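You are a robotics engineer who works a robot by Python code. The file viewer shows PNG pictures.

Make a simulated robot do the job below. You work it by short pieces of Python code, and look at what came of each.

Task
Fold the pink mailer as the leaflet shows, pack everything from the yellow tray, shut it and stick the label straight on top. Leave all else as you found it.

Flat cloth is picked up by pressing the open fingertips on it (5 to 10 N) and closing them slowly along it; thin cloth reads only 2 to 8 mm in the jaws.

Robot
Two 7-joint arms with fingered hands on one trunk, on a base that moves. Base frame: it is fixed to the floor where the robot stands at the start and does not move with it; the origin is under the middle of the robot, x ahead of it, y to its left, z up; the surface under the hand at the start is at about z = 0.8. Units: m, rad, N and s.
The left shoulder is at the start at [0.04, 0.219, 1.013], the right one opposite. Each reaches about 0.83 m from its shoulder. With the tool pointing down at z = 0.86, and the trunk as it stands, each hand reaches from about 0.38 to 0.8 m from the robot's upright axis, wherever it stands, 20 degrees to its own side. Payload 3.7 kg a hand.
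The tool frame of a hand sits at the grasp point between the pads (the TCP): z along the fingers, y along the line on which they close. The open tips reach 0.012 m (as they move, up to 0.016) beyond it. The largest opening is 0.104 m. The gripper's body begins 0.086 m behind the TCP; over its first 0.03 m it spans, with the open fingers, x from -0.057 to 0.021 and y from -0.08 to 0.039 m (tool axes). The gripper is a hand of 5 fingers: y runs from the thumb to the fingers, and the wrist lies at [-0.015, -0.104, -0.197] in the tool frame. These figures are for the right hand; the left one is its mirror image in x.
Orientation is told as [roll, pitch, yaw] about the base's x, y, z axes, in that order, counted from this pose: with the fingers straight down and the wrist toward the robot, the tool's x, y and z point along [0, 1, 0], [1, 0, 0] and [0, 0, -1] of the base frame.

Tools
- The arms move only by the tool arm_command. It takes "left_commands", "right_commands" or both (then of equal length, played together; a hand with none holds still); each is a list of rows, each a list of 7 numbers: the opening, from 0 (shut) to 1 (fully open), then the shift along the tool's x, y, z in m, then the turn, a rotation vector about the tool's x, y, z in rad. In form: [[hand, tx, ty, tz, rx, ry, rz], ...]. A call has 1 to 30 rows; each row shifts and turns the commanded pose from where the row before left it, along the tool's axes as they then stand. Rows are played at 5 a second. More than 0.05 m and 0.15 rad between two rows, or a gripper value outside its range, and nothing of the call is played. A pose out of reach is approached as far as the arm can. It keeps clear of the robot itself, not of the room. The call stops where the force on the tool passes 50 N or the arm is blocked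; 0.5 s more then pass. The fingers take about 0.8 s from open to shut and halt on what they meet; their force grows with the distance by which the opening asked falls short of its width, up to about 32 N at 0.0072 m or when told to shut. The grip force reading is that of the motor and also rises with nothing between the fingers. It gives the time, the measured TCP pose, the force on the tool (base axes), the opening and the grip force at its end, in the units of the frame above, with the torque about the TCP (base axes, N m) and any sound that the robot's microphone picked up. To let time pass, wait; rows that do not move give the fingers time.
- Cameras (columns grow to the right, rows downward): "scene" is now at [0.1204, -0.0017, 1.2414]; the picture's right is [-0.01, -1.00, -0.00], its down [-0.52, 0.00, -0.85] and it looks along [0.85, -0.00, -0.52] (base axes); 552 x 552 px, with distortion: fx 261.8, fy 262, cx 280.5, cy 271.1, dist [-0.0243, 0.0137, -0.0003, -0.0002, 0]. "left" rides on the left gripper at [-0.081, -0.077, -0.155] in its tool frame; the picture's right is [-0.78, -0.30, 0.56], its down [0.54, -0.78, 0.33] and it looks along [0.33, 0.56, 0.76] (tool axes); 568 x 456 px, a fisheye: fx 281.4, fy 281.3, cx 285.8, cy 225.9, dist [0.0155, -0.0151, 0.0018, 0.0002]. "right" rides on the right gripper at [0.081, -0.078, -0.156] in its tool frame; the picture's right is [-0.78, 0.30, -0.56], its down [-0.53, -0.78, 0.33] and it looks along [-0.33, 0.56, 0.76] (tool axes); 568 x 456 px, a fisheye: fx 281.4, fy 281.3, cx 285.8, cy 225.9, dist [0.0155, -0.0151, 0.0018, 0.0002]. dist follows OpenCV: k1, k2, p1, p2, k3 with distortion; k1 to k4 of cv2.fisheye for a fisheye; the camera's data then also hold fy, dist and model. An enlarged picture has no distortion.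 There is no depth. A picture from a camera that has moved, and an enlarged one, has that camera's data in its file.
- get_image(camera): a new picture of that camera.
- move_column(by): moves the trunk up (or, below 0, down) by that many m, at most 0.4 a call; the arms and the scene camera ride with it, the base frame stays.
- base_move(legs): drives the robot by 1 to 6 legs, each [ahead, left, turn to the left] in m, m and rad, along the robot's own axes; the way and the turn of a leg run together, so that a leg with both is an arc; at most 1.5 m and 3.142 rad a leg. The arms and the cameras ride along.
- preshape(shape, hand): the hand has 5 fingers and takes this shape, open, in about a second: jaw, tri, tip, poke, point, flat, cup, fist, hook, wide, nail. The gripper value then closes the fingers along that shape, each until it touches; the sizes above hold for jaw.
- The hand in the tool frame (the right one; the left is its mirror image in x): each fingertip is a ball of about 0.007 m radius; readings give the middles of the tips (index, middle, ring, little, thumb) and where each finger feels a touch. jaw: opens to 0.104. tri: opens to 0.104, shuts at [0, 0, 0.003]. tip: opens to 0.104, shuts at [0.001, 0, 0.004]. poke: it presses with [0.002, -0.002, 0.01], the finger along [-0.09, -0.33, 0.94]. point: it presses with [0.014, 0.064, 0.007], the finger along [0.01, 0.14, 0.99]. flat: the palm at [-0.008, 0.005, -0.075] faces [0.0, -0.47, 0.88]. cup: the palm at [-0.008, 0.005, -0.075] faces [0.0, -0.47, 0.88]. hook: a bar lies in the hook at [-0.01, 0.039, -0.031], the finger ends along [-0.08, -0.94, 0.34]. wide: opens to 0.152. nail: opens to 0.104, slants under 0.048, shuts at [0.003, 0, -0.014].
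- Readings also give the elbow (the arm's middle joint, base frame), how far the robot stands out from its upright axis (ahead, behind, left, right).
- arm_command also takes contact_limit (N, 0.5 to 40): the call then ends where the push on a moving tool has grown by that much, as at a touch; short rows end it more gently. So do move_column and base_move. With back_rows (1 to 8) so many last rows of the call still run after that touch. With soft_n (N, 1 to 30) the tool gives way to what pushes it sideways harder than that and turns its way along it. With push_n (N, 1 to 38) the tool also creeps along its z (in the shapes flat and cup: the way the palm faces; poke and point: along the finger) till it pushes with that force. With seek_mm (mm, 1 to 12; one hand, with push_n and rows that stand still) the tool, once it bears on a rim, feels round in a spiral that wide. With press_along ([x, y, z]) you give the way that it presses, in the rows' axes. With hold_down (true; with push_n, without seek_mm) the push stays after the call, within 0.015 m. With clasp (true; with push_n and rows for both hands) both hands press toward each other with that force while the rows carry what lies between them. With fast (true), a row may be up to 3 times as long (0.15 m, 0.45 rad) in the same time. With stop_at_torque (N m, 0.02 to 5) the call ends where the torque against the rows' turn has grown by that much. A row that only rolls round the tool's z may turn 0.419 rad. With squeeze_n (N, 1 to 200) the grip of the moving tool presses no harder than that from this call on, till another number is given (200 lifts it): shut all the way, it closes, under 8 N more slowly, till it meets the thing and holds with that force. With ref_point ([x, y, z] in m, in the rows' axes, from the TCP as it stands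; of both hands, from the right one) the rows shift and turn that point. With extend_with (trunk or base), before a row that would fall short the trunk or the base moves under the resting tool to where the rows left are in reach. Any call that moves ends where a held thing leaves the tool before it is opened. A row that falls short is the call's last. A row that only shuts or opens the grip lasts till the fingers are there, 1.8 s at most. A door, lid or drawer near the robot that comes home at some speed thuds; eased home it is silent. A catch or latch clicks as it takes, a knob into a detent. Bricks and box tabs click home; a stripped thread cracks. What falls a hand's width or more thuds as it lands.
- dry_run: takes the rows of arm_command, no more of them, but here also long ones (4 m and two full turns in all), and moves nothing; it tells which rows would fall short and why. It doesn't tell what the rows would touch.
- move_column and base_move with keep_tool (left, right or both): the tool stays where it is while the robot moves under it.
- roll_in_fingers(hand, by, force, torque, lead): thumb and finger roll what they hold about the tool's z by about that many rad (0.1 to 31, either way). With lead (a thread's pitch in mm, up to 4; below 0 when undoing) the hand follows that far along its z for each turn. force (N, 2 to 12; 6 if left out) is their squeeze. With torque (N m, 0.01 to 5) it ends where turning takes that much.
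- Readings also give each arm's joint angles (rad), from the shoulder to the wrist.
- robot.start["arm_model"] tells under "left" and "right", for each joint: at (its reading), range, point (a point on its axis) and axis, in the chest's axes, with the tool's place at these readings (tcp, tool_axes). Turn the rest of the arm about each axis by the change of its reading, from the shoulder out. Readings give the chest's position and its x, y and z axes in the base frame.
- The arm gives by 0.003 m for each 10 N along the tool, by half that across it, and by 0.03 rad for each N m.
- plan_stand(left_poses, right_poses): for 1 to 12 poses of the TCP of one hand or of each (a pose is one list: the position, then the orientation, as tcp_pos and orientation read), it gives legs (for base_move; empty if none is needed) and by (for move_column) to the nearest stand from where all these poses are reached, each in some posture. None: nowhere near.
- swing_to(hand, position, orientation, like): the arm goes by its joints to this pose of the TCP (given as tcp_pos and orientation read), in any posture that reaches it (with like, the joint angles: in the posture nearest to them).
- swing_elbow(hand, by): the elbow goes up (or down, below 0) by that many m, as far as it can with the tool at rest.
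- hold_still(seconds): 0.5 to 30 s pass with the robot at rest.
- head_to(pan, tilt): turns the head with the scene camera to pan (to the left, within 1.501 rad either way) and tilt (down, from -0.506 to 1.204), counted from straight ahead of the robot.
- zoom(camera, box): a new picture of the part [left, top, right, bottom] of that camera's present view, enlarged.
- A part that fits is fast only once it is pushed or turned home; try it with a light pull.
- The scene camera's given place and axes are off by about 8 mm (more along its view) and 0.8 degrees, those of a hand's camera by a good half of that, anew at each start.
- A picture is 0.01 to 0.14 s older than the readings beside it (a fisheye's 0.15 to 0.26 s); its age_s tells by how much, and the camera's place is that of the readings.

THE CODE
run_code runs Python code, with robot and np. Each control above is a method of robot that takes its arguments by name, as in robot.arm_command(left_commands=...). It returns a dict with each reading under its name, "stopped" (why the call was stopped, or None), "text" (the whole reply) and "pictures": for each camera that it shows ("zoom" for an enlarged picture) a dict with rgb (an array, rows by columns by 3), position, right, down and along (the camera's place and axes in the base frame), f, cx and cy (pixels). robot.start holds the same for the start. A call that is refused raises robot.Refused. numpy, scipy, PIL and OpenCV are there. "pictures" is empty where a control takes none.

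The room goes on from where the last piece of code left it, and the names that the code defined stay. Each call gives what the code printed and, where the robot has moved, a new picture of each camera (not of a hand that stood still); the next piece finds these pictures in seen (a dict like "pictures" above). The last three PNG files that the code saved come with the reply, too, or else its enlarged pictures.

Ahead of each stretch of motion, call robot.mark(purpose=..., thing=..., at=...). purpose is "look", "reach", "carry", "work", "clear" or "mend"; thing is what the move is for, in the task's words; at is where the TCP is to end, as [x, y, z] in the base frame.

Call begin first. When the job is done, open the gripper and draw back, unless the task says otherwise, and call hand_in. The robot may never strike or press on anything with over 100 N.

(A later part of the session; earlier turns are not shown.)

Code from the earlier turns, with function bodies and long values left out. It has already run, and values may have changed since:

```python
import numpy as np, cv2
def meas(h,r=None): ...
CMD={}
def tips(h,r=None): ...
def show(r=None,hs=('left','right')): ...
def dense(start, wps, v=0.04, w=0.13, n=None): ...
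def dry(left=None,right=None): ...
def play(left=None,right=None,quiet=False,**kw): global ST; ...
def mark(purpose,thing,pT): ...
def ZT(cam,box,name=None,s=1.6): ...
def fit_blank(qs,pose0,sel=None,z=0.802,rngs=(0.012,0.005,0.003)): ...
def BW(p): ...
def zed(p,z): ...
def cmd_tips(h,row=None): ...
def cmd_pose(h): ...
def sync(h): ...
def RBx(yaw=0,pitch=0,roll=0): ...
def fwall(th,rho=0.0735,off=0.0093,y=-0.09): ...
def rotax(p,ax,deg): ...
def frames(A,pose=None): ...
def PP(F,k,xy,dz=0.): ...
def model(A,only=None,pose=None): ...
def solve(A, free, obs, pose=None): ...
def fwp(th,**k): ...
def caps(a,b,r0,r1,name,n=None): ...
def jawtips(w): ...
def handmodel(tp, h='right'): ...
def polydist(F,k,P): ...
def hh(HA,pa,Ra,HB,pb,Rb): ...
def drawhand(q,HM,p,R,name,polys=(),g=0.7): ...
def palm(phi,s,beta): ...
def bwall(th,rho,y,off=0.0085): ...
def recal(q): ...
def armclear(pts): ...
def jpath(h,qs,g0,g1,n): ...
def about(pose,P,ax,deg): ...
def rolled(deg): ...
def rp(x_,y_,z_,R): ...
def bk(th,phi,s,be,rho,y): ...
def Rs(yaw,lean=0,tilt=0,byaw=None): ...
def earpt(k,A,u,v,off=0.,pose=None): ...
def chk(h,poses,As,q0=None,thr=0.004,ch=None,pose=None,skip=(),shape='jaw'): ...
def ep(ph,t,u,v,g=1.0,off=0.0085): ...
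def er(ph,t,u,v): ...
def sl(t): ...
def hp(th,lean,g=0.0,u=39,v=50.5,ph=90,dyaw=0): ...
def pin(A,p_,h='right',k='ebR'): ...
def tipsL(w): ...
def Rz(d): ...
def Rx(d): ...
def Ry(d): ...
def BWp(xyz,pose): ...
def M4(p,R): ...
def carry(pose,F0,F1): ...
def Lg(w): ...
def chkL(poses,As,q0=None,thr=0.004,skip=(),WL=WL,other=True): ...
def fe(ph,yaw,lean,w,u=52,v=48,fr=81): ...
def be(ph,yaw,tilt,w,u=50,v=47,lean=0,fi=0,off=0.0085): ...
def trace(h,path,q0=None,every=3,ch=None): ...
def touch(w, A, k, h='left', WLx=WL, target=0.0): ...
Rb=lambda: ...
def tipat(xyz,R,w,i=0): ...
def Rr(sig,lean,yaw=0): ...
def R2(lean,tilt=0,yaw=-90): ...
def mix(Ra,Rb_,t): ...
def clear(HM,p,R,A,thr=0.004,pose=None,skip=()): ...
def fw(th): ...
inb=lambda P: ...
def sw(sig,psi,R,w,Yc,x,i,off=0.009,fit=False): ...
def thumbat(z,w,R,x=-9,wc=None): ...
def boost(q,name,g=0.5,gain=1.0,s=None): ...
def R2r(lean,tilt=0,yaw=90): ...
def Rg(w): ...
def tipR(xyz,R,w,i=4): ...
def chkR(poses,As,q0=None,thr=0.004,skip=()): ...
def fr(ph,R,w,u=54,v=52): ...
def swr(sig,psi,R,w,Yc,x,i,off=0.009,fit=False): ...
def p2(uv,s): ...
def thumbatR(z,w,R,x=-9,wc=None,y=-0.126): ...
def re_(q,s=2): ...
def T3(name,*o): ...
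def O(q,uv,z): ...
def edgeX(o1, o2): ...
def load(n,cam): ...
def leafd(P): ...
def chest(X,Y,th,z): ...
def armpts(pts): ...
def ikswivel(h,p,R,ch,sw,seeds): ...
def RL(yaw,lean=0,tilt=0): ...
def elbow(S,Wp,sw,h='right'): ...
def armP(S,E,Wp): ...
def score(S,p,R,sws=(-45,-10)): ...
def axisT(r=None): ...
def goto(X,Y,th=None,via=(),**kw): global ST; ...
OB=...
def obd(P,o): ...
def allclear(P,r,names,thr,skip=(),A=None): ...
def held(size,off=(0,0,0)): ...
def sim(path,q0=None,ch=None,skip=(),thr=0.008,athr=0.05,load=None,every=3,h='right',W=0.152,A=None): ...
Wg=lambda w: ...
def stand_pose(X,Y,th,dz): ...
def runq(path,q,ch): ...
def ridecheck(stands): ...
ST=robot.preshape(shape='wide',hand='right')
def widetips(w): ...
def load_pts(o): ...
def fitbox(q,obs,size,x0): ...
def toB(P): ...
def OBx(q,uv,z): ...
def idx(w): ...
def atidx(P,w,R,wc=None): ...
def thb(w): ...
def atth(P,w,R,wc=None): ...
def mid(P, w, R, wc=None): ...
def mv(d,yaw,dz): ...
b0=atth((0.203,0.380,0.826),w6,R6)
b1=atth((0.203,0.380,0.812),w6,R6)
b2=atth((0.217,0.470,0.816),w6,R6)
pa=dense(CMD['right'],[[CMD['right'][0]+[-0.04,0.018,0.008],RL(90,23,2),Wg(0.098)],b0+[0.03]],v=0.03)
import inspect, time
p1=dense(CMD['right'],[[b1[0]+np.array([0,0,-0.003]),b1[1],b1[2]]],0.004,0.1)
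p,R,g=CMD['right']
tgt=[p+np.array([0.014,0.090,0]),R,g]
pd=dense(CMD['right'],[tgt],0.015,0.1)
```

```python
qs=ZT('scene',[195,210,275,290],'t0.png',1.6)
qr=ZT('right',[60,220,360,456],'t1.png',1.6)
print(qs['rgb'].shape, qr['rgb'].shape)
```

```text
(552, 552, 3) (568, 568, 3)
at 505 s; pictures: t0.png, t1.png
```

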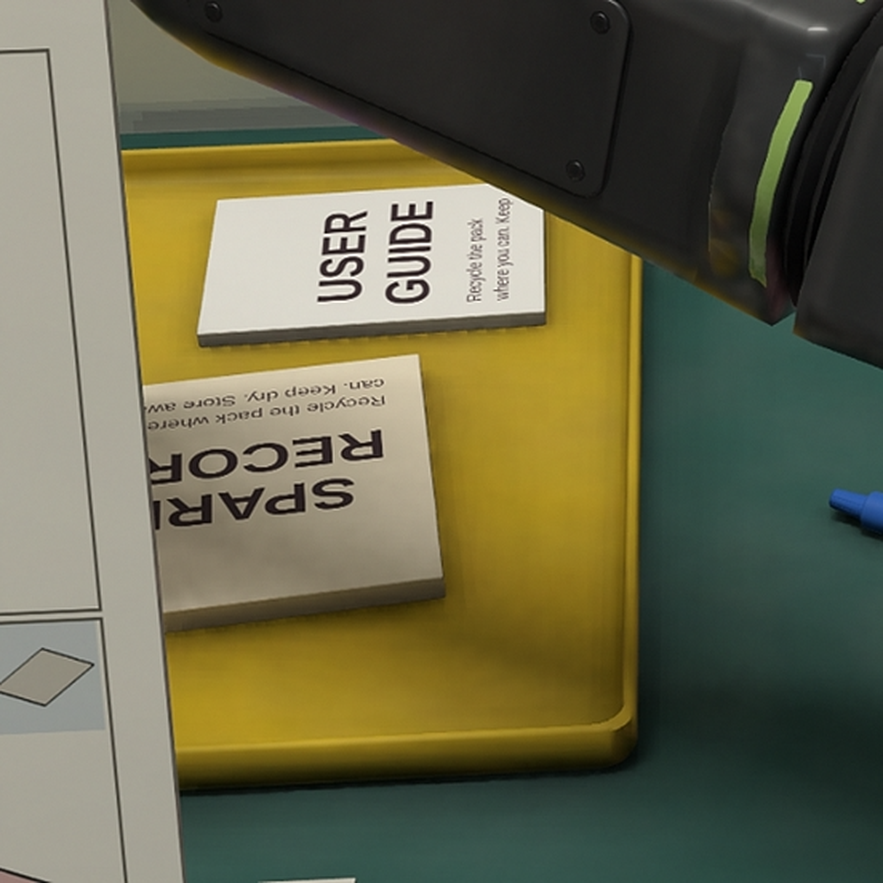

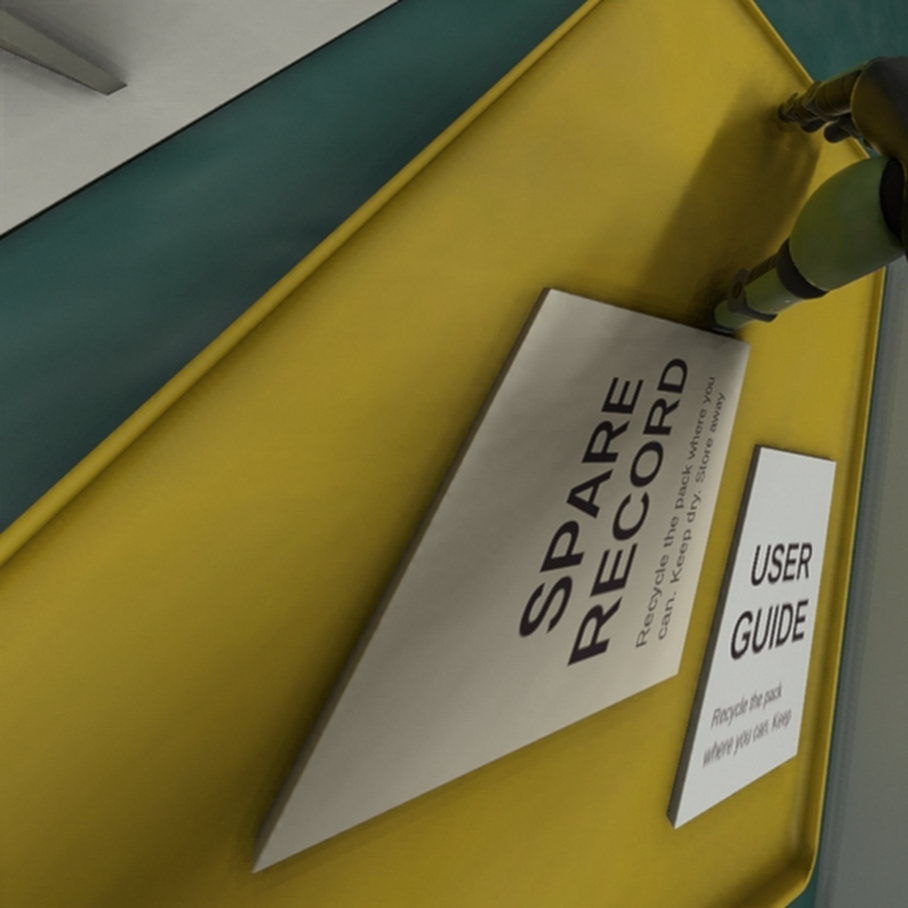

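```python
zt=0.8025
for n,uv in [('rec nr',(443,580)),('rec fr',(418,354))]: print(n,O(qs,uv,zt+0.006))
for n,uv in [('g nl',(197,335)),('g nr',(546,312)),('g fl',(216,200))]: print(n,O(qs,uv,zt+0.0045))
for n,uv in [('rec nr',(253,872)),('rec fr',(677,674)),('rec fl',(750,345)),('rec nl',(552,289))]: print(n,O(qr,uv,zt+0.006))
for n,uv in [('g nl',(762,447)),('g nr',(675,828)),('g fl',(837,461)),('g fr',(797,755))]: print(n,O(qr,uv,zt+0.0045))
print('rim',O(qs,(634,715),0.815),O(qs,(638,270),0.815), O(qr,(815,870),0.815))
print(OB.keys() if hasattr(OB,'keys') else OB)
for w in (0.108,0.0945,0.086): print(w,(widetips(w)*1000).round(1))
```

```text
rec nr [152.9 353.9 808.5]
rec fr [251.2 364.8 808.5]
g nl [268.3 425.7 807. ]
g nr [270.6 330.9 807. ]
g fl [338.4 427.7 807. ]
rec nr [154.6 354.8 808.5]
rec fr [251.4 365.  808.5]
rec fl [240.3 461.5 808.5]
rec nl [144.2 451.6 808.5]
g nl [269.5 426.5 807. ]
g nr [271.7 332.2 807. ]
g fl [339.9 428.4 807. ]
g fr [341.7 333.1 807. ]
rim [ 91.4 307.4 815. ] [276.9 304.9 815. ] [353.4 309.7 815. ]
dict_keys(['rimR', 'rimL', 'rimN', 'rimF', 'wall', 'stick', 'usb', 'guide', 'speaker', 'platter', 'tonearm', 'record'])
0.108 [[  6.   61.1   2. ]
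 [-10.9  61.1   2.6]
 [-27.6  61.8  -1.1]
 [-42.7  58.4 -20.3]
 [  0.  -62.    1. ]]
0.0945 [[  6.   54.2   3.5]
 [-11.   54.2   4. ]
 [-27.5  55.2   0. ]
 [-42.5  52.7 -17.8]
 [  0.  -55.2   2.5]]
0.086 [[  6.   50.    3.5]
 [-11.   50.    4. ]
 [-27.5  51.    0. ]
 [-42.5  48.9 -16.8]
 [  0.  -51.    2.5]]
at 505 s; pictures: none, as the robot has not moved
```

```python
print(OB['record'],OB['guide'])
zf=0.8035
def gpose(c,yawg,tilt,lean,w=0.0925,wc=None,dz=0):
    # c = guide centre (flat), thumb centre sits beside its right end
    u=Rz(yawg)@np.array([0,1.,0]); P=np.array([c[0],c[1],zf+0.008+dz])-u*(0.04725+0.0072)
    # base orientation: index centre at 7 mm, thumb centre at 8 mm
    R=RL(86.1+yawg,lean,1.6)
    v=R@(idx(w)-thb(w))
    ax=Rz(yawg)@np.array([1.,0,0])
    from scipy.spatial.transform import Rotation as Ro
    R=Ro.from_rotvec(ax*np.radians(tilt)).as_matrix()@R
    return atth(P,w,R,wc)
for lean in (28,20,35):
  for c,yg,t in [((0.305,0.379),1.7,0),((0.305,0.379),1.7,13),((0.26,0.379),3,13),((0.21,0.379),6,13)]:
    w_=gpose(c,yg,t,lean)
    print(lean,c,t,'idx',((w_[0]+w_[1]@idx(0.0925))*1000).round(1),end=' ')
    sim([w_]*3,q0=[1.075, 1.213, -0.904, 1.18, 1.527, -0.895, -0.963],every=9,skip=('guide','table'),athr=0.04)
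```

```text
((0.1984, 0.406, 0.806), 6.3, (0.0487, 0.0485, 0.003)) ((0.3036, 0.3789, 0.805), 1.7, (0.035, 0.047, 0.0022))
28 (0.305, 0.379) 0 idx [304.6 430.8 810.7] 0 [307 378 815] [ 1.05  1.2  -0.9   1.12  1.56 -0.87 -1.02] e0 [ -1  84 976]  {'wL': 'fore 12'} 
1 [307 378 815] [ 1.05  1.2  -0.9   1.12  1.56 -0.87 -1.02] e0 [ -1  84 976]  {'wL': 'fore 12'} 
2 [307 378 815] [ 1.05  1.2  -0.9   1.12  1.56 -0.87 -1.02] e0 [ -1  84 976]  {'wL': 'fore 12'} 
28 (0.305, 0.379) 13 idx [304.6 428.3 834.6] 0 [307 376 827] [ 0.87  1.27 -0.77  1.15  1.87 -0.71 -1.18] e0 [-11  57 972] {'rimR': 'thumb3 7'} {'front': 'upper 36', 'spL': 'upper 34', 'iwL': 'upper 34', 'wL': 'fore -13'} 
1 [307 376 827] [ 0.87  1.27 -0.77  1.15  1.87 -0.71 -1.18] e0 [-11  57 972] {'rimR': 'thumb3 7'} {'front': 'upper 36', 'spL': 'upper 34', 'iwL': 'upper 34', 'wL': 'fore -13'} 
2 [307 376 827] [ 0.87  1.27 -0.77  1.15  1.87 -0.71 -1.18] e0 [-11  57 972] {'rimR': 'thumb3 7'} {'front': 'upper 36', 'spL': 'upper 34', 'iwL': 'upper 34', 'wL': 'fore -13'} 
28 (0.26, 0.379) 13 idx [258.5 428.2 834.6] 0 [262 376 827] [ 0.85  1.42 -0.9   1.4   1.9  -0.56 -1.06] e0 [-23  22 997] {'rimR': 'thumb3 6'} {'wL': 'fore -2'} 
1 [262 376 827] [ 0.85  1.42 -0.9   1.4   1.9  -0.56 -1.06] e0 [-23  22 997] {'rimR': 'thumb3 6'} {'wL': 'fore -2'} 
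2 [262 376 827] [ 0.85  1.42 -0.9   1.4   1.9  -0.56 -1.06] e0 [-23  22 997] {'rimR': 'thumb3 6'} {'wL': 'fore -2'} 
28 (0.21, 0.379) 13 idx [205.9 428.1 834.6] 0 [212 376 827] [ 0.89  1.54 -1.04  1.62  1.91 -0.46 -0.99] e0 [ -36   -4 1021] {'rimR': 'thumb3 4'} {'wL': 'fore 18'} 
1 [212 376 827] [ 0.89  1.54 -1.04  1.62  1.91 -0.46 -0.99] e0 [ -36   -4 1021] {'rimR': 'thumb3 4'} {'wL': 'fore 18'} 
2 [212 376 827] [ 0.89  1.54 -1.04  1.62  1.91 -0.46 -0.99] e0 [ -36   -4 1021] {'rimR': 'thumb3 4'} {'wL': 'fore 18'} 
20 (0.305, 0.379) 0 idx [304.5 430.8 811.5] 0 [307 378 816] [ 1.13  1.12 -0.88  0.94  1.62 -1.03 -1.1 ] e0 [  5 111 976]  {'wL': 'fore 13'} 
1 [307 378 816] [ 1.13  1.12 -0.88  0.94  1.62 -1.03 -1.1 ] e0 [  5 111 976]  {'wL': 'fore 13'} 
2 [307 378 816] [ 1.13  1.12 -0.88  0.94  1.62 -1.03 -1.1 ] e0 [  5 111 976]  {'wL': 'fore 13'} 
20 (0.305, 0.379) 13 idx [304.6 428.1 835.4] 0 [307 375 827] [ 0.96  1.18 -0.73  0.97  1.88 -0.92 -1.23] e0 [ -3  84 966] {'rimR': 'thumb3 7'} {'front': 'upper 33', 'spL': 'upper 31', 'iwL': 'upper 33', 'wL': 'fore -15'} 
1 [307 375 827] [ 0.96  1.18 -0.73  0.97  1.88 -0.92 -1.23] e0 [ -3  84 966] {'rimR': 'thumb3 7'} {'front': 'upper 33', 'spL': 'upper 31', 'iwL': 'upper 33', 'wL': 'fore -15'} 
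2 [307 375 827] [ 0.96  1.18 -0.73  0.97  1.88 -0.92 -1.23] e0 [ -3  84 966] {'rimR': 'thumb3 7'} {'front': 'upper 33', 'spL': 'upper 31', 'iwL': 'upper 33', 'wL': 'fore -15'} 
20 (0.26, 0.379) 13 idx [258.5 428.  835.4] 0 [262 376 827] [ 0.86  1.34 -0.81  1.25  1.97 -0.77 -1.11] e0 [-16  40 985] {'rimR': 'thumb3 6'} {'wL': 'fore -11'} 
1 [262 376 827] [ 0.86  1.34 -0.81  1.25  1.97 -0.77 -1.11] e0 [-16  40 985] {'rimR': 'thumb3 6'} {'wL': 'fore -11'} 
2 [262 376 827] [ 0.86  1.34 -0.81  1.25  1.97 -0.77 -1.11] e0 [-16  40 985] {'rimR': 'thumb3 6'} {'wL': 'fore -11'} 
20 (0.21, 0.379) 13 idx [205.9 427.9 835.4] 0 [213 376 827] [ 0.87  1.48 -0.95  1.49  2.06 -0.65 -1.08] e0 [ -29    9 1010] {'rimR': 'thumb3 5'} {'wL': 'fore 4'} 
1 [213 376 827] [ 0.87  1.48 -0.95  1.49  2.06 -0.65 -1.08] e0 [ -29    9 1010] {'rimR': 'thumb3 5'} {'wL': 'fore 4'} 
2 [213 376 827] [ 0.87  1.48 -0.95  1.49  2.06 -0.65 -1.08] e0 [ -29    9 1010] {'rimR': 'thumb3 5'} {'wL': 'fore 4'} 
35 (0.305, 0.379) 0 idx [304.7 430.8 809.9] 0 [306 378 815] [ 0.99  1.26 -0.93  1.25  1.46 -0.73 -0.94] e0 [ -6  66 978]  {'wL': 'fore 15'} 
1 [306 378 815] [ 0.99  1.26 -0.93  1.25  1.46 -0.73 -0.94] e0 [ -6  66 978]  {'wL': 'fore 15'} 
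2 [306 378 815] [ 0.99  1.26 -0.93  1.25  1.46 -0.73 -0.94] e0 [ -6  66 978]  {'wL': 'fore 15'} 
35 (0.305, 0.379) 13 idx [304.8 428.4 833.9] 0 [306 376 827] [ 0.84  1.34 -0.84  1.27  1.8  -0.52 -1.12] e0 [-16  41 981] {'rimR': 'thumb3 7'} {'wL': 'fore -6'} 
1 [306 376 827] [ 0.84  1.34 -0.84  1.27  1.8  -0.52 -1.12] e0 [-16  41 981] {'rimR': 'thumb3 7'} {'wL': 'fore -6'} 
2 [306 376 827] [ 0.84  1.34 -0.84  1.27  1.8  -0.52 -1.12] e0 [-16  41 981] {'rimR': 'thumb3 7'} {'wL': 'fore -6'} 
35 (0.26, 0.379) 13 idx [258.6 428.4 833.9] 0 [261 376 827] [ 0.86  1.47 -0.99  1.5   1.73 -0.4  -0.93] e0 [ -27   12 1006] {'rimR': 'thumb3 6'} {'wL': 'fore 10'} 
1 [261 376 827] [ 0.86  1.47 -0.99  1.5   1.73 -0.4  -0.93] e0 [ -27   12 1006] {'rimR': 'thumb3 6'} {'wL': 'fore 10'} 
2 [261 376 827] [ 0.86  1.47 -0.99  1.5   1.73 -0.4  -0.93] e0 [ -27   12 1006] {'rimR': 'thumb3 6'} {'wL': 'fore 10'} 
35 (0.21, 0.379) 13 idx [206.1 428.3 833.9] 0 [212 376 827] [ 0.89  1.57 -1.09  1.71  1.63 -0.31 -0.78] e0 [ -41  -11 1026] {'rimR': 'thumb3 4'} {'wL': 'fore 32'} 
1 [212 376 827] [ 0.89  1.57 -1.09  1.71  1.63 -0.31 -0.78] e0 [ -41  -11 1026] {'rimR': 'thumb3 4'} {'wL': 'fore 32'} 
2 [212 376 827] [ 0.89  1.57 -1.09  1.71  1.63 -0.31 -0.78] e0 [ -41  -11 1026] {'rimR': 'thumb3 4'} {'wL': 'fore 32'}
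at 505 s; pictures: none, as the robot has not moved
```

```python
from scipy.spatial.transform import Rotation as Ro
from scipy.optimize import brentq
def gR(yawg,lean,w=0.0925,dd=-0.001):
    t=brentq(lambda t:(RL(87+yawg,lean,t)@(idx(w)-thb(w)))[2]-dd,-10,10)
    y=brentq(lambda y:(Rz(-yawg)@RL(y,lean,t)@(idx(w)-thb(w)))[0],60,120)
    return RL(y,lean,t)
def gpose(c,yawg,tilt,lean,w=0.0925,wc=None,dz=0):
    u=Rz(yawg)@np.array([0,1.,0]); P=np.array([c[0],c[1],zf+0.008+dz])-u*(w/2+0.008)
    R=Ro.from_rotvec(Rz(yawg)@np.array([1.,0,0])*np.radians(tilt)).as_matrix()@gR(yawg,lean)
    return atth(P,w,R,wc)
Lg=39
gc=(0.3045,0.3795)
up=[CMD['right'][0]+np.array([0.012,-0.012,0.022]),RL(90,22,2.3),Wg(0.105)]
g0=gpose(gc,1.5,0,Lg,0.107,dz=0.018)
g1=gpose(gc,1.5,0,Lg,0.107,dz=0.002)
pa=dense(CMD['right'],[up,g0],0.035,0.12)+dense(g0,[g1],0.009,0.1)
q_=sim(pa,every=2,skip=('table',),athr=0.02,thr=0.004)
g2=gpose(gc,1.5,0,Lg,wc=0.086); g3=gpose((0.294,0.379),2,3,Lg,wc=0.086); g4=gpose((0.288,0.379),2.5,13,Lg,wc=0.086); g5=gpose((0.25,0.379),4.5,14,Lg,wc=0.086); g6=gpose((0.202,0.378),6,16,Lg,wc=0.086)
pb=dense(g2,[g3,g4,g5,g6],0.02,0.08)
print(len(pb)); sim(pb,q0=q_,every=1,skip=('table','guide'),athr=0.02,thr=0.006)
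print(dry(None,pa+[g2]+pb) if len(pa+pb)<29 else 'long')
```

```text
0 [229 515 841] [ 1.2   0.96 -0.94  1.2   1.32 -1.02 -0.67] e0 [ 10 163 969]   
2 [258 473 840] [ 1.14  1.07 -0.93  1.27  1.3  -0.92 -0.73] e0 [  7 127 970]   
4 [289 415 837] [ 1.04  1.21 -0.91  1.32  1.34 -0.78 -0.82] e0 [ -2  81 976]   
5 [306 379 833] [ 0.98  1.29 -0.91  1.32  1.39 -0.69 -0.9 ] e0 [ -9  57 983]  {'wL': 'fore 19'} 
6 [306 379 825] [ 0.96  1.29 -0.92  1.32  1.4  -0.67 -0.9 ] e0 [ -9  57 981]  {'wL': 'fore 18'} 
7 [306 379 817] [ 0.95  1.29 -0.92  1.32  1.4  -0.65 -0.9 ] e0 [ -9  57 979] {'rimR': 'thumb3 2'} {'wL': 'fore 18'} 
8
0 [293 377 819] [ 0.89  1.35 -0.92  1.39  1.46 -0.55 -0.88] e0 [-16  40 986]  {'wL': 'fore 14'} 
1 [291 376 824] [ 0.85  1.38 -0.91  1.4   1.57 -0.47 -0.93] e0 [-19  31 989]  {'wL': 'fore 8'} 
2 [289 376 827] [ 0.8   1.41 -0.89  1.41  1.71 -0.39 -1.02] e0 [-23  23 992]  {'wL': 'fore 2'} 
3 [278 376 828] [ 0.77  1.44 -0.9   1.46  1.76 -0.35 -1.03] e0 [-26  15 998]  {'wL': 'fore 4'} 
4 [257 376 828] [ 0.75  1.5  -0.92  1.56  1.72 -0.29 -0.95] e0 [ -32    3 1009]  {'wL': 'fore 12'} 
5 [238 375 828] [ 0.72  1.55 -0.94  1.64  1.67 -0.23 -0.87] e0 [ -37   -6 1019]   
6 [221 375 829] [ 0.71  1.59 -0.96  1.71  1.58 -0.18 -0.74] e0 [ -42  -14 1029]   
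7 [203 374 830] [ 0.7   1.63 -0.99  1.79  1.41 -0.14 -0.55] e0 [ -48  -21 1039] {'rimR': 'thumb3 6'}  
every row is in reach
right fingertips at the last pose, as now bent (base frame): [[0.964, 0.238, 0.84], [0.977, 0.234, 0.851], [0.986, 0.228, 0.864], [0.984, 0.219, 0.887], [0.94, 0.133, 0.81]]
at 505 s; pictures: scene
```

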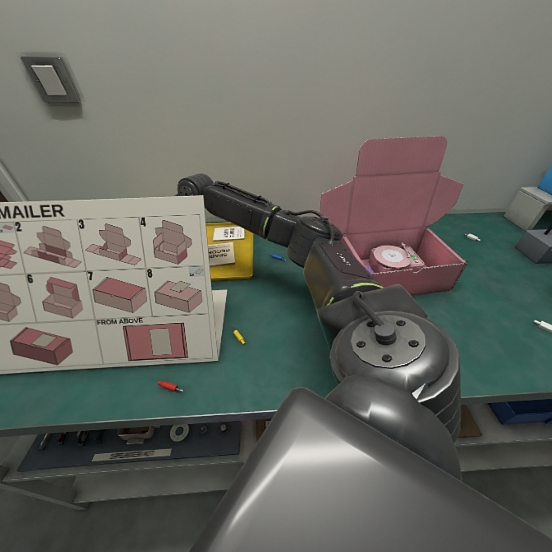

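```python
Lg=36
gc=(0.3045,0.3803)
g0=gpose(gc,1.5,0,Lg,0.105,dz=0.018)
g1=gpose(gc,1.5,0,Lg,0.105,dz=0.005)
g1b=gpose(gc,1.5,0,Lg,0.105,dz=-0.003)
pa=dense(CMD['right'],[up,g0],0.035,0.12)+dense(g0,[g1],0.009,0.1)
mark('reach','user guide',gpose(gc,1.5,0,Lg,0.105)[0])
r=play(None,pa)
print(tips('right'))
r=play(None,dense(CMD['right'],[g1b],0.003,0.1),contact_limit=1.5)
print(tips('right'))
qs=ZT('scene',[195,210,275,290],'t0.png',1.6)
```

```text
t 506.8 stopped None
right pos [306.3 378.5 818.7] ypr [ 89.2  -1.7 -35.8] F [-0.2  0.3  0.2] Tq [0.05 0.02 0.01] w 0.102 ff 0.1 elb [ -8.  63. 975.] q [0.944, 1.26, -0.853, 1.274, 1.435, -0.737, -0.944]
  | right joints allow a turn about the tool's z of: [0.175, -1.396]
[[0.30399178 0.43731195 0.81573992]
 [0.31897737 0.43737092 0.82335561]
 [0.32927317 0.43813156 0.8364807 ]
 [0.33128014 0.4317975  0.85988736]
 [0.30612496 0.31869975 0.8162937 ]]
t 508.1 stopped stopped in row 3 (right hand): the force on the tool changed by as much as was asked; the commanded pose now lies on the row's line, as far along as the tool got
right pos [306.2 377.5 814.3] ypr [ 89.2  -1.7 -35.8] F [-0.5 -0.1 -0.2] Tq [0.03 0.01 0.  ] w 0.1019 ff 0.0 elb [ -7.  66. 972.] q [0.932, 1.257, -0.855, 1.272, 1.435, -0.724, -0.944]
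  | right_touch: [[0.0099, 0.0593, 0.0069], -, -, -, [0.0044, -0.0601, 0.0075]]
  | right joints allow a turn about the tool's z of: [0.175, -1.396]
  | stopped in row 3 (right hand): the force on the tool changed by as much as was asked; the commanded pose now lies on the row's line, as far along as the tool got
[[0.30389873 0.43633147 0.81133992]
 [0.31888431 0.43639044 0.81895561]
 [0.32918011 0.43715108 0.8320807 ]
 [0.3321375  0.43239028 0.85595806]
 [0.30603191 0.31771927 0.8118937 ]]
at 508 s; pictures: scene, right, t0.png
```

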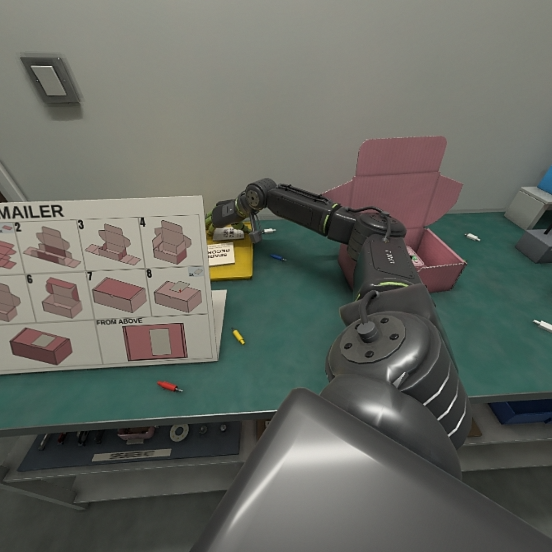

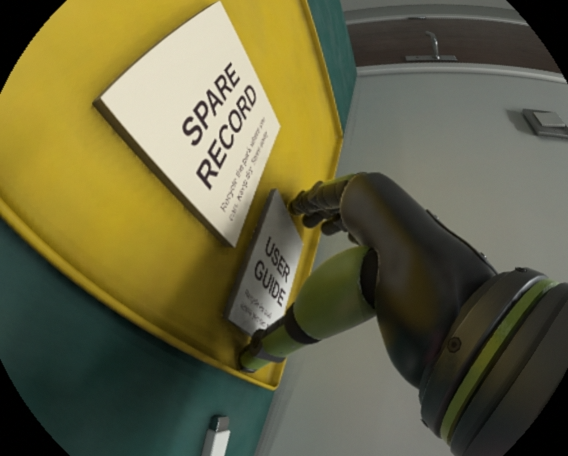

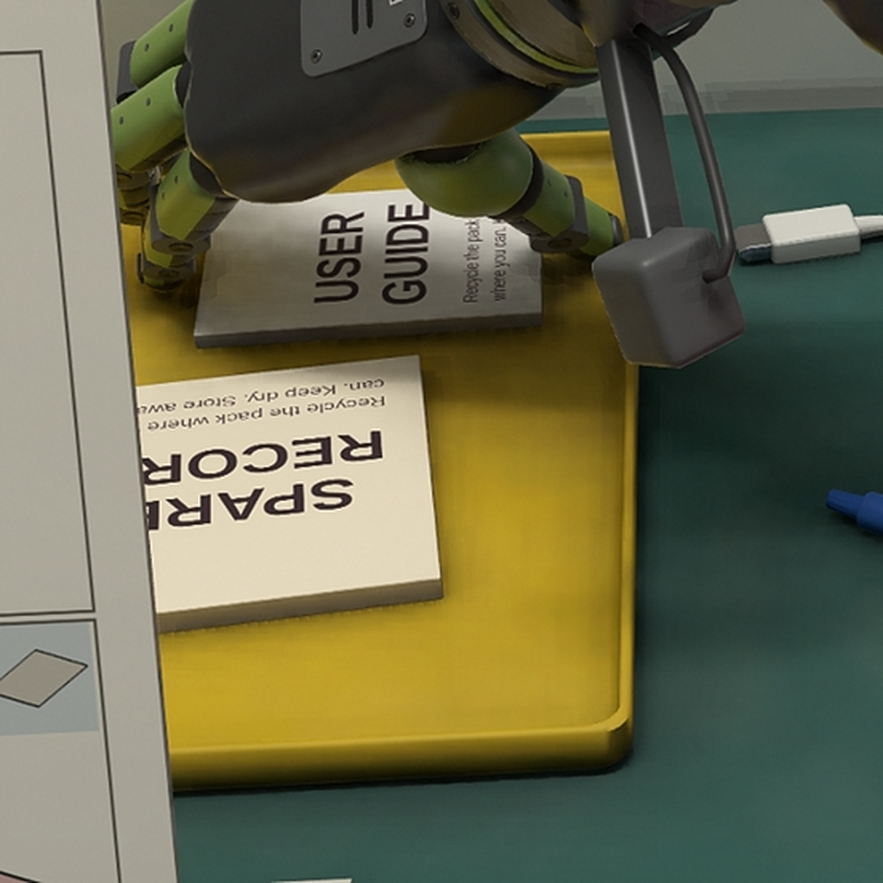

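```python
p,R,g=CMD['right']; pm,Rm=meas('right')[:2]
print('cmd',p,'meas',pm, 'cmd thumb',p+R@thb(0.102),'cmd idx',p+R@idx(0.102))
mark('work','user guide',p)
c1=[p+np.array([0,0.0005,0.0006]),R,Wg(0.086)]
r=play(None,[c1,c1],squeeze_n=3.5)
print(tips('right'))
qr=ZT('right',[200,150,380,400],'t1.png',1.6)
```

```text
cmd [0.30534686 0.37870951 0.81363444] meas [0.30619143 0.37747774 0.8143    ] cmd thumb [0.30597799 0.32077541 0.80998388] cmd idx [0.30338595 0.43615904 0.8092199 ]
t 509.0 stopped None
right pos [306.2 380.3 815. ] ypr [ 89.2  -1.9 -35.9] F [-0.7 -0.1  2. ] Tq [0.03 0.03 0.01] w 0.0932 ff 3.1 elb [ -5.  63. 973.] q [0.935, 1.255, -0.853, 1.272, 1.433, -0.724, -0.942]
  | right_touch: [[0.0077, 0.0531, 0.0077], -, -, -, [0.0019, -0.0493, 0.0059]]
  | right joints allow a turn about the tool's z of: [0.349, -1.396]
[[0.30558605 0.43360137 0.81087709]
 [0.31850018 0.43364711 0.81948425]
 [0.32920168 0.42936364 0.83280866]
 [0.33231692 0.42802102 0.85404571]
 [0.30816916 0.32708823 0.81123521]]
at 509 s; pictures: scene, right, t1.png
```

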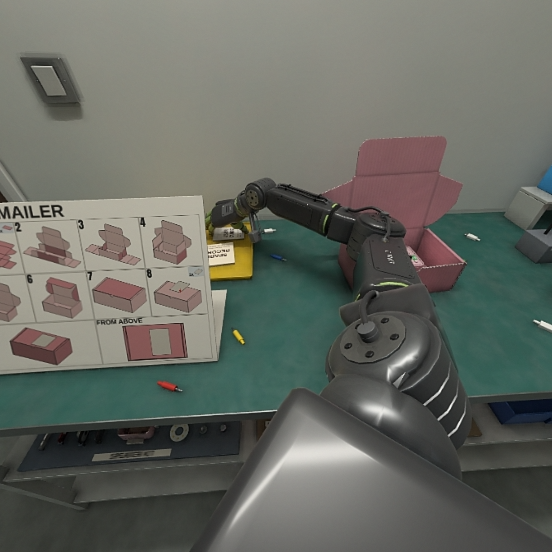

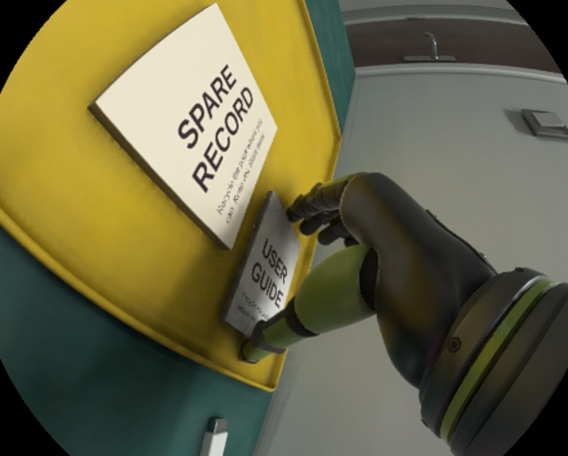

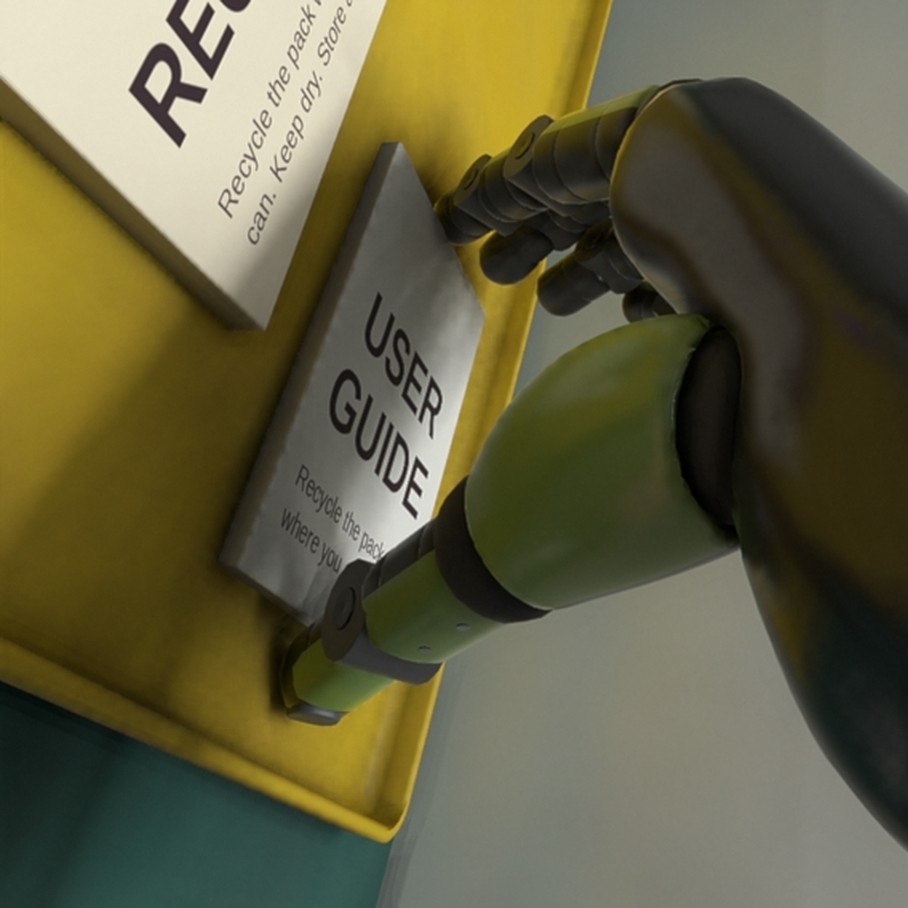

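```python
p,R,g=CMD['right']; pm,Rm=meas('right')[:2]
tl=Rm.T@(tips('right')[4]-pm); P0=p+R@tl; print(P0)
def tp(dx,dy,dyaw,tilt,dz=-0.0004):
    ax=Rz(1.5+dyaw)@np.array([1.,0,0])
    Rn=Ro.from_rotvec(ax*np.radians(tilt)).as_matrix()@Rz(dyaw)@R
    return [P0+np.array([dx,dy,dz])-Rn@tl,Rn,g]
pb=[tp(-0.003,0,0,4),tp(-0.008,0,0.3,8.5),tp(-0.016,0,0.7,13),tp(-0.032,0,1.5,14),tp(-0.05,-0.001,2.5,14.5),tp(-0.068,-0.002,3.3,15),tp(-0.086,-0.003,4,15.5),tp(-0.100,-0.004,4.5,16)]
sim(pb,every=1,skip=('table','guide'),athr=0.01,thr=0.006)
mark('carry','user guide',pb[-1][0])
r=play(None,pb)
print(tips('right'))
qs=ZT('scene',[195,210,275,290],'t0.png',1.6)
qr=ZT('right',[160,130,380,400],'t1.png',1.6)
```

```text
[0.30728432 0.32595566 0.81071249]
0 [302 379 818] [ 0.89  1.29 -0.84  1.3   1.5  -0.65 -0.95] e0 [-10  52 974]  {'wL': 'fore 10'} 
1 [297 378 822] [ 0.82  1.33 -0.82  1.33  1.61 -0.56 -0.99] e0 [-15  40 978]  {'wL': 'fore 3'} 
2 [289 377 826] [ 0.75  1.38 -0.79  1.38  1.75 -0.46 -1.05] e0 [-20  26 984]  {'wL': 'fore -2'} 
3 [272 377 827] [ 0.71  1.43 -0.81  1.46  1.78 -0.4  -1.03] e0 [-25  14 993]  {'wL': 'fore 3'} 
4 [253 376 827] [ 0.68  1.48 -0.82  1.54  1.79 -0.35 -1.  ] e0 [ -31    3 1005]  {'wL': 'fore 8'} 
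5 [235 374 828] [ 0.65  1.54 -0.85  1.62  1.79 -0.29 -0.95] e0 [ -36   -7 1017] {'rimR': 'thumb3 6'}  
6 [216 373 828] [ 0.63  1.59 -0.87  1.7   1.76 -0.23 -0.89] e0 [ -41  -15 1029] {'rimR': 'thumb3 5'}  
7 [201 372 828] [ 0.61  1.63 -0.89  1.76  1.73 -0.18 -0.84] e0 [ -46  -21 1038] {'rimR': 'thumb3 3'}  
t 510.2 stopped stopped in row 4 (right hand): the held thing left the tool; the commanded pose is now the measured one
right pos [296.  377.6 823.3] ypr [ 89.7 -10.  -35.9] F [-1.6 -1.4  2.4] Tq [-0.13 -0.   -0.04] w 0.0896 ff 3.7 elb [-15.  38. 979.] q [0.815, 1.337, -0.808, 1.344, 1.611, -0.559, -0.988]
  | right_touch: [-, -, -, -, [0.0022, -0.0579, 0.0096]]
  | right joints allow a turn about the tool's z of: [0.175, -2.269]
  | stopped in row 4 (right hand): the held thing left the tool; the commanded pose is now the measured one
[[0.29401025 0.42552524 0.82371528]
 [0.30685358 0.42801691 0.83509158]
 [0.31794738 0.42344801 0.84797036]
 [0.3216805  0.42118111 0.86987138]
 [0.29955091 0.32834551 0.81260618]]
at 510 s; pictures: scene, right, t0.png, t1.png
```

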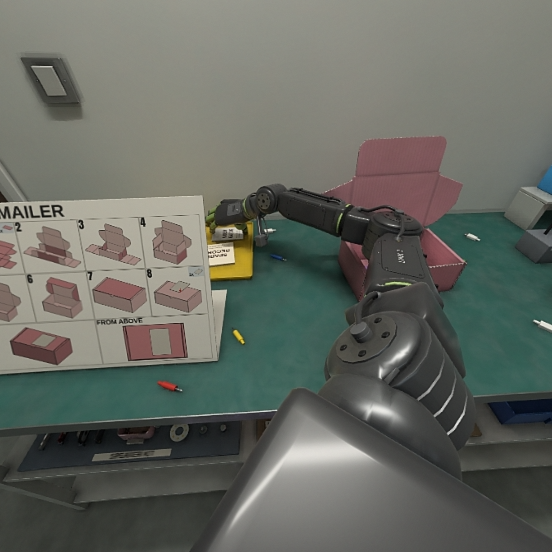

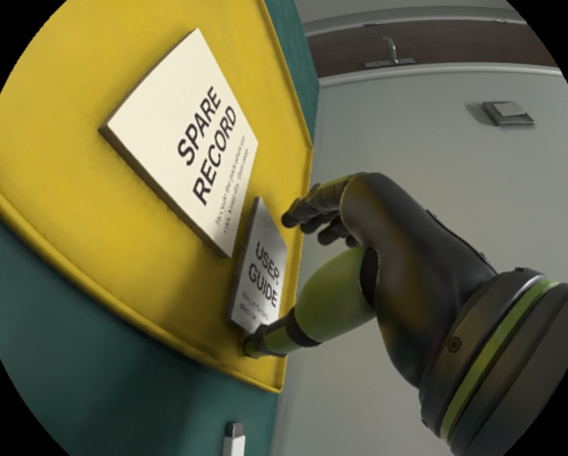

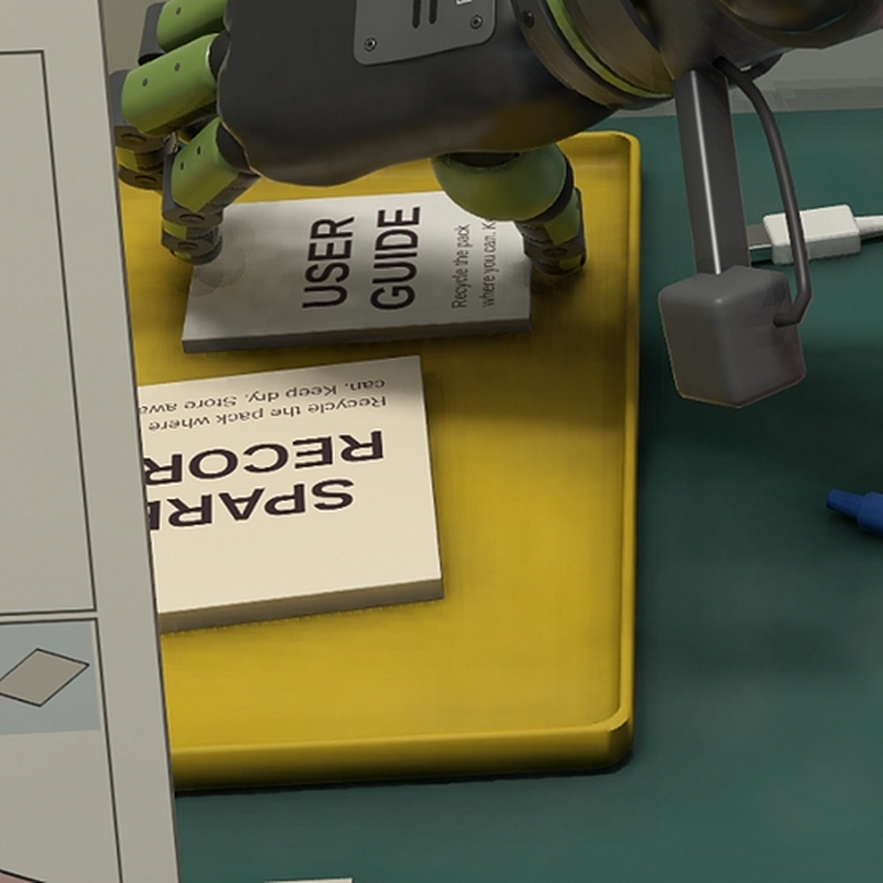

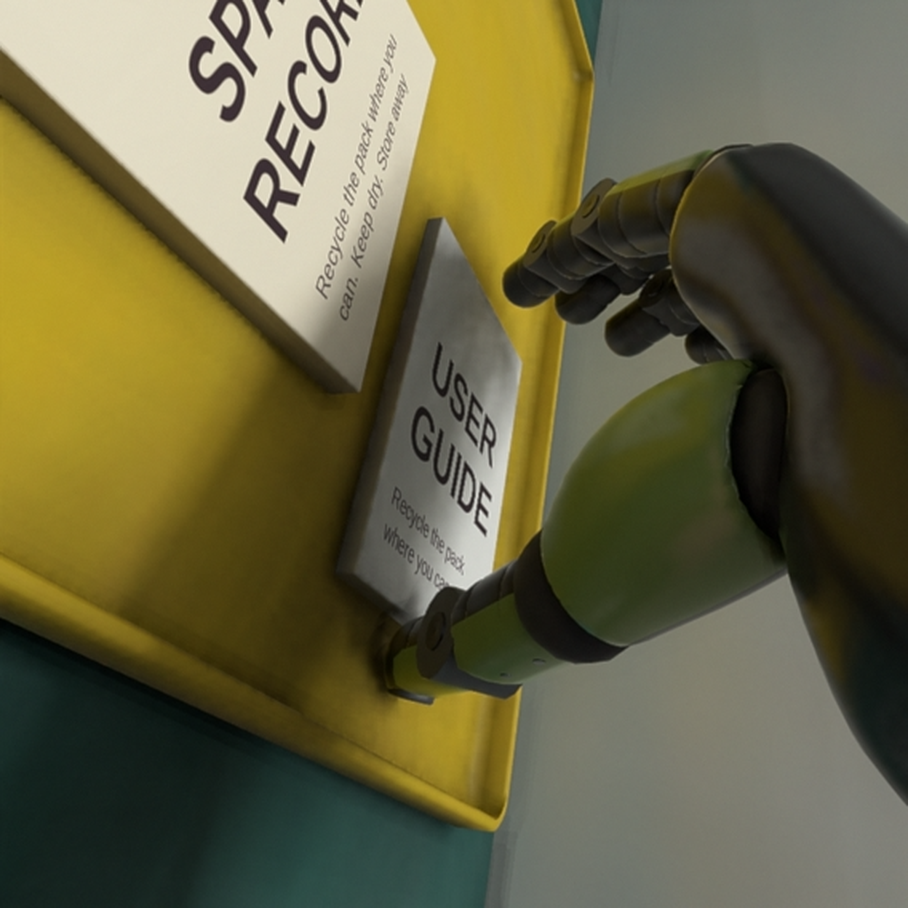

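```python
za=ZT('scene',[228,236,246,254],'t0.png',1.6)
zb=ZT('right',[205,235,265,335],'t1.png',1.6)
zc=ZT('right',[225,315,285,375],'t2.png',1.6)
```

```text
at 510 s; pictures: t0.png, t1.png, t2.png
```

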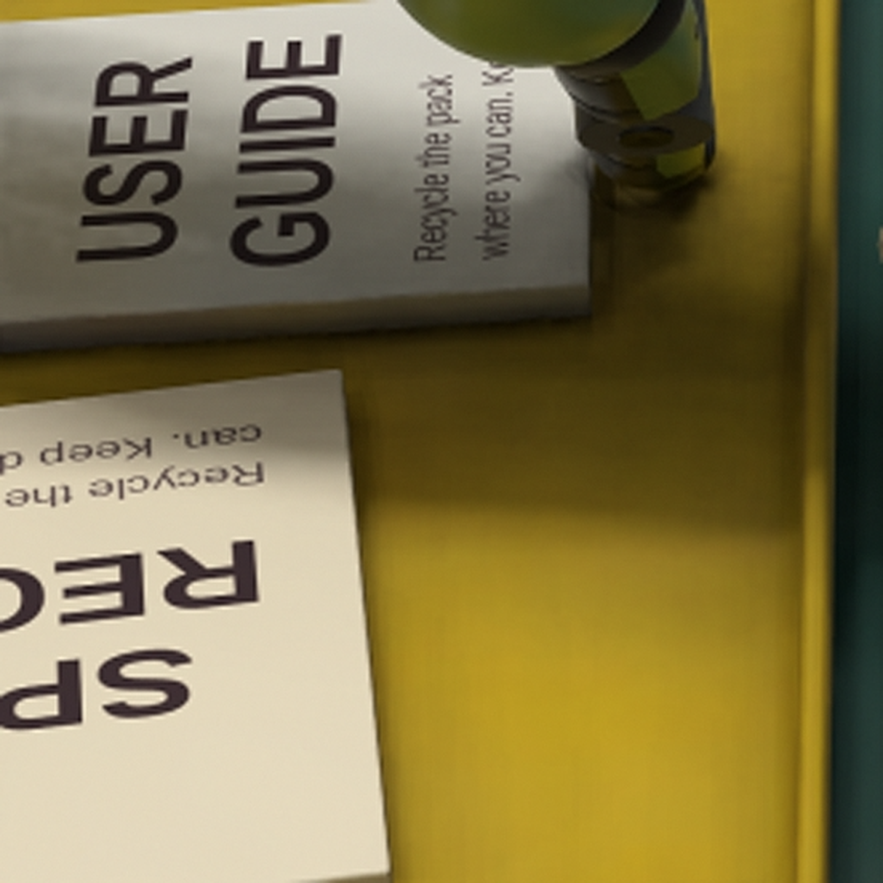

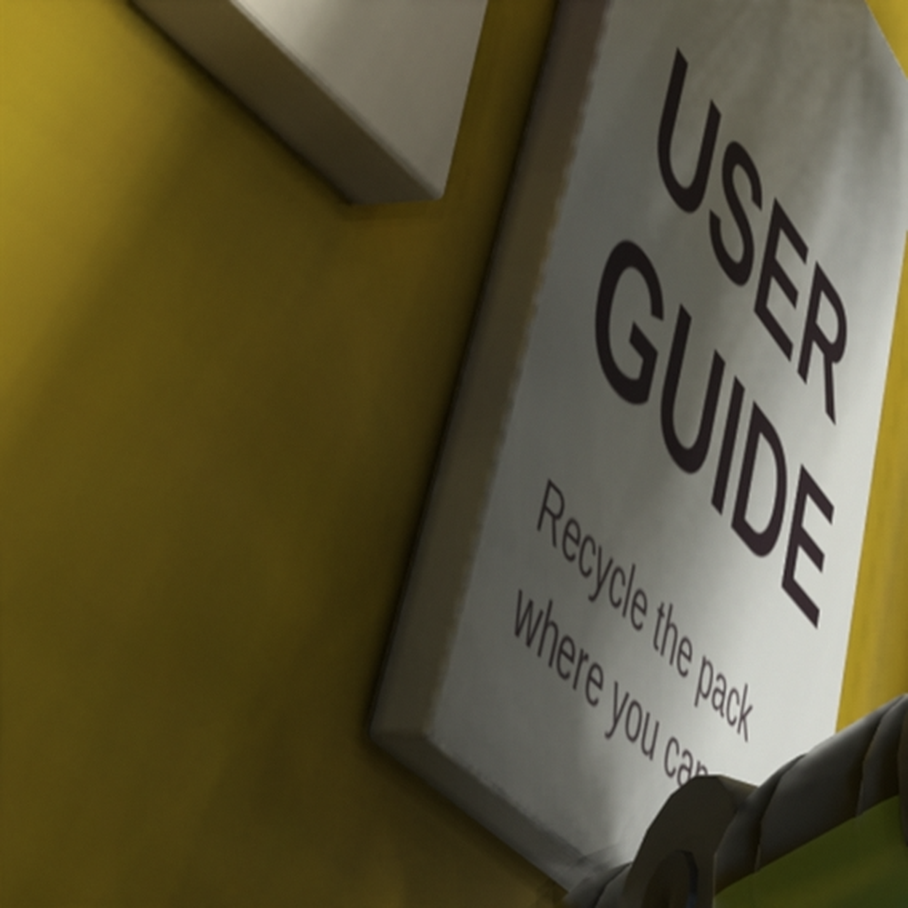

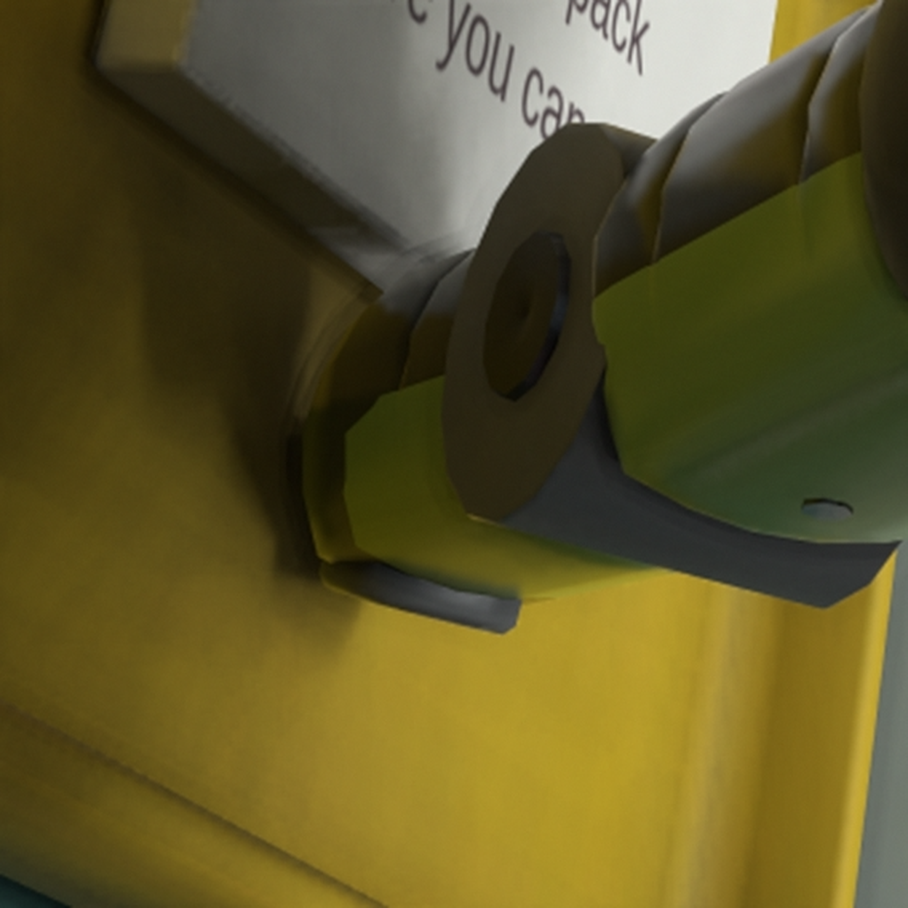

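```python
def thick(q,top,bot,z0=0.8025):
    B=O(q,bot,z0); ts=np.linspace(0,0.01,101); d=[np.linalg.norm((O(q,top,z0+t)-B)[:2]) for t in ts]; i=int(np.argmin(d)); return B,ts[i]*1000,round(d[i],2)
print('guide scene',thick(za,(589,285),(589,316)))
print('guide hand',thick(zb,(432,733),(370,734)),thick(zc,(187,67),(99,67)))
print('record hand',thick(zb,(442,197),(350,203)))
print('record scene',thick(qs,(441,579),(442,598)))
for n,uv in [('g nl',(183,338)),('g nr',(530,318))]: print(n,O(qs,uv,zt+0.004))
for n,uv in [('g nl',(441,219)),('g nr',(355,580)),('g fl',(521,362))]: print(n,O(qr,uv,zt+0.004))
print(ST['text'])
```

```text
guide scene (array([268.3, 335. , 802.5]), np.float64(4.500000000000001), np.float64(0.5))
guide hand (array([270.6, 334.2, 802.5]), np.float64(4.6), np.float64(0.14)) (array([271. , 334.1, 802.5]), np.float64(4.500000000000001), np.float64(0.14))
record hand (array([251.1, 362.5, 802.5]), np.float64(6.9), np.float64(0.0))
record scene (array([153.5, 354.2, 802.5]), np.float64(6.0), np.float64(0.5))
g nl [268.4 428.9 806.5]
g nr [269.1 334.5 806.5]
g nl [268.  426.3 806.5]
g nr [271.6 333.3 806.5]
g fl [337.8 428.9 806.5]
t: 510.2
left_tcp_pos: [0.5586, 0.592, 0.9501]
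left_orientation: [0.47, -0.349, -1.125]
left_force: [0.2, -0.8, -0.6]
left_torque: [-0.03, 0.03, 0.02]
left_grip_width: 0.0201
left_finger_force: 0.0
left_shape: wide
left_fingertips: [[-0.0055, 0.0174, 0.0048], [0.0111, 0.0183, 0.005], [0.0275, 0.0177, 0.0002], [0.043, 0.0207, -0.0125], [0.0, -0.0179, 0.0029]]
left_joint angles: [1.834, 1.07, -1.672, 2.166, -1.056, 0.552, 2.257]
left_elbow: [0.1547, 0.8278, 1.074]
right_tcp_pos: [1.0416, 0.1581, 0.8233]
right_orientation: [-0.626, -0.175, 1.242]
right_force: [-2.0, -0.8, 2.4]
right_torque: [-0.12, 0.04, -0.04]
right_grip_width: 0.0896
right_finger_force: 3.7
right_shape: wide
right_fingertips: [[0.0065, 0.0473, 0.0051], [-0.0102, 0.0518, 0.0039], [-0.0271, 0.0496, -0.0005], [-0.043, 0.0512, -0.0161], [-0.0019, -0.0503, 0.0038]]
right_touch: [-, -, -, -, [0.0022, -0.0579, 0.0096]]
right_joint angles: [0.815, 1.337, -0.808, 1.344, 1.611, -0.559, -0.988]
right_elbow: [0.6383, -0.0652, 0.9792]
right joints allow a turn about the tool's z of: [0.175, -2.269]
trunk travel left (down, up): [-0.267, 0.205]
robot x, y, heading: [0.2504, 0.3089, 0.583]
stands out: [0.634, 0.413, 0.553, 0.609]
chest position: [0.2549, 0.3092, 1.0283]
chest axes: [[0.8335, 0.5525, -0.0007], [-0.5525, 0.8335, 0.0006], [0.0009, -0.0001, 1.0]]
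head pan, tilt: [-1.0, 0.7]
stopped in row 4 (right hand): the held thing left the tool; the commanded pose is now the measured one
at 510 s; pictures: none, as the robot has not moved
```

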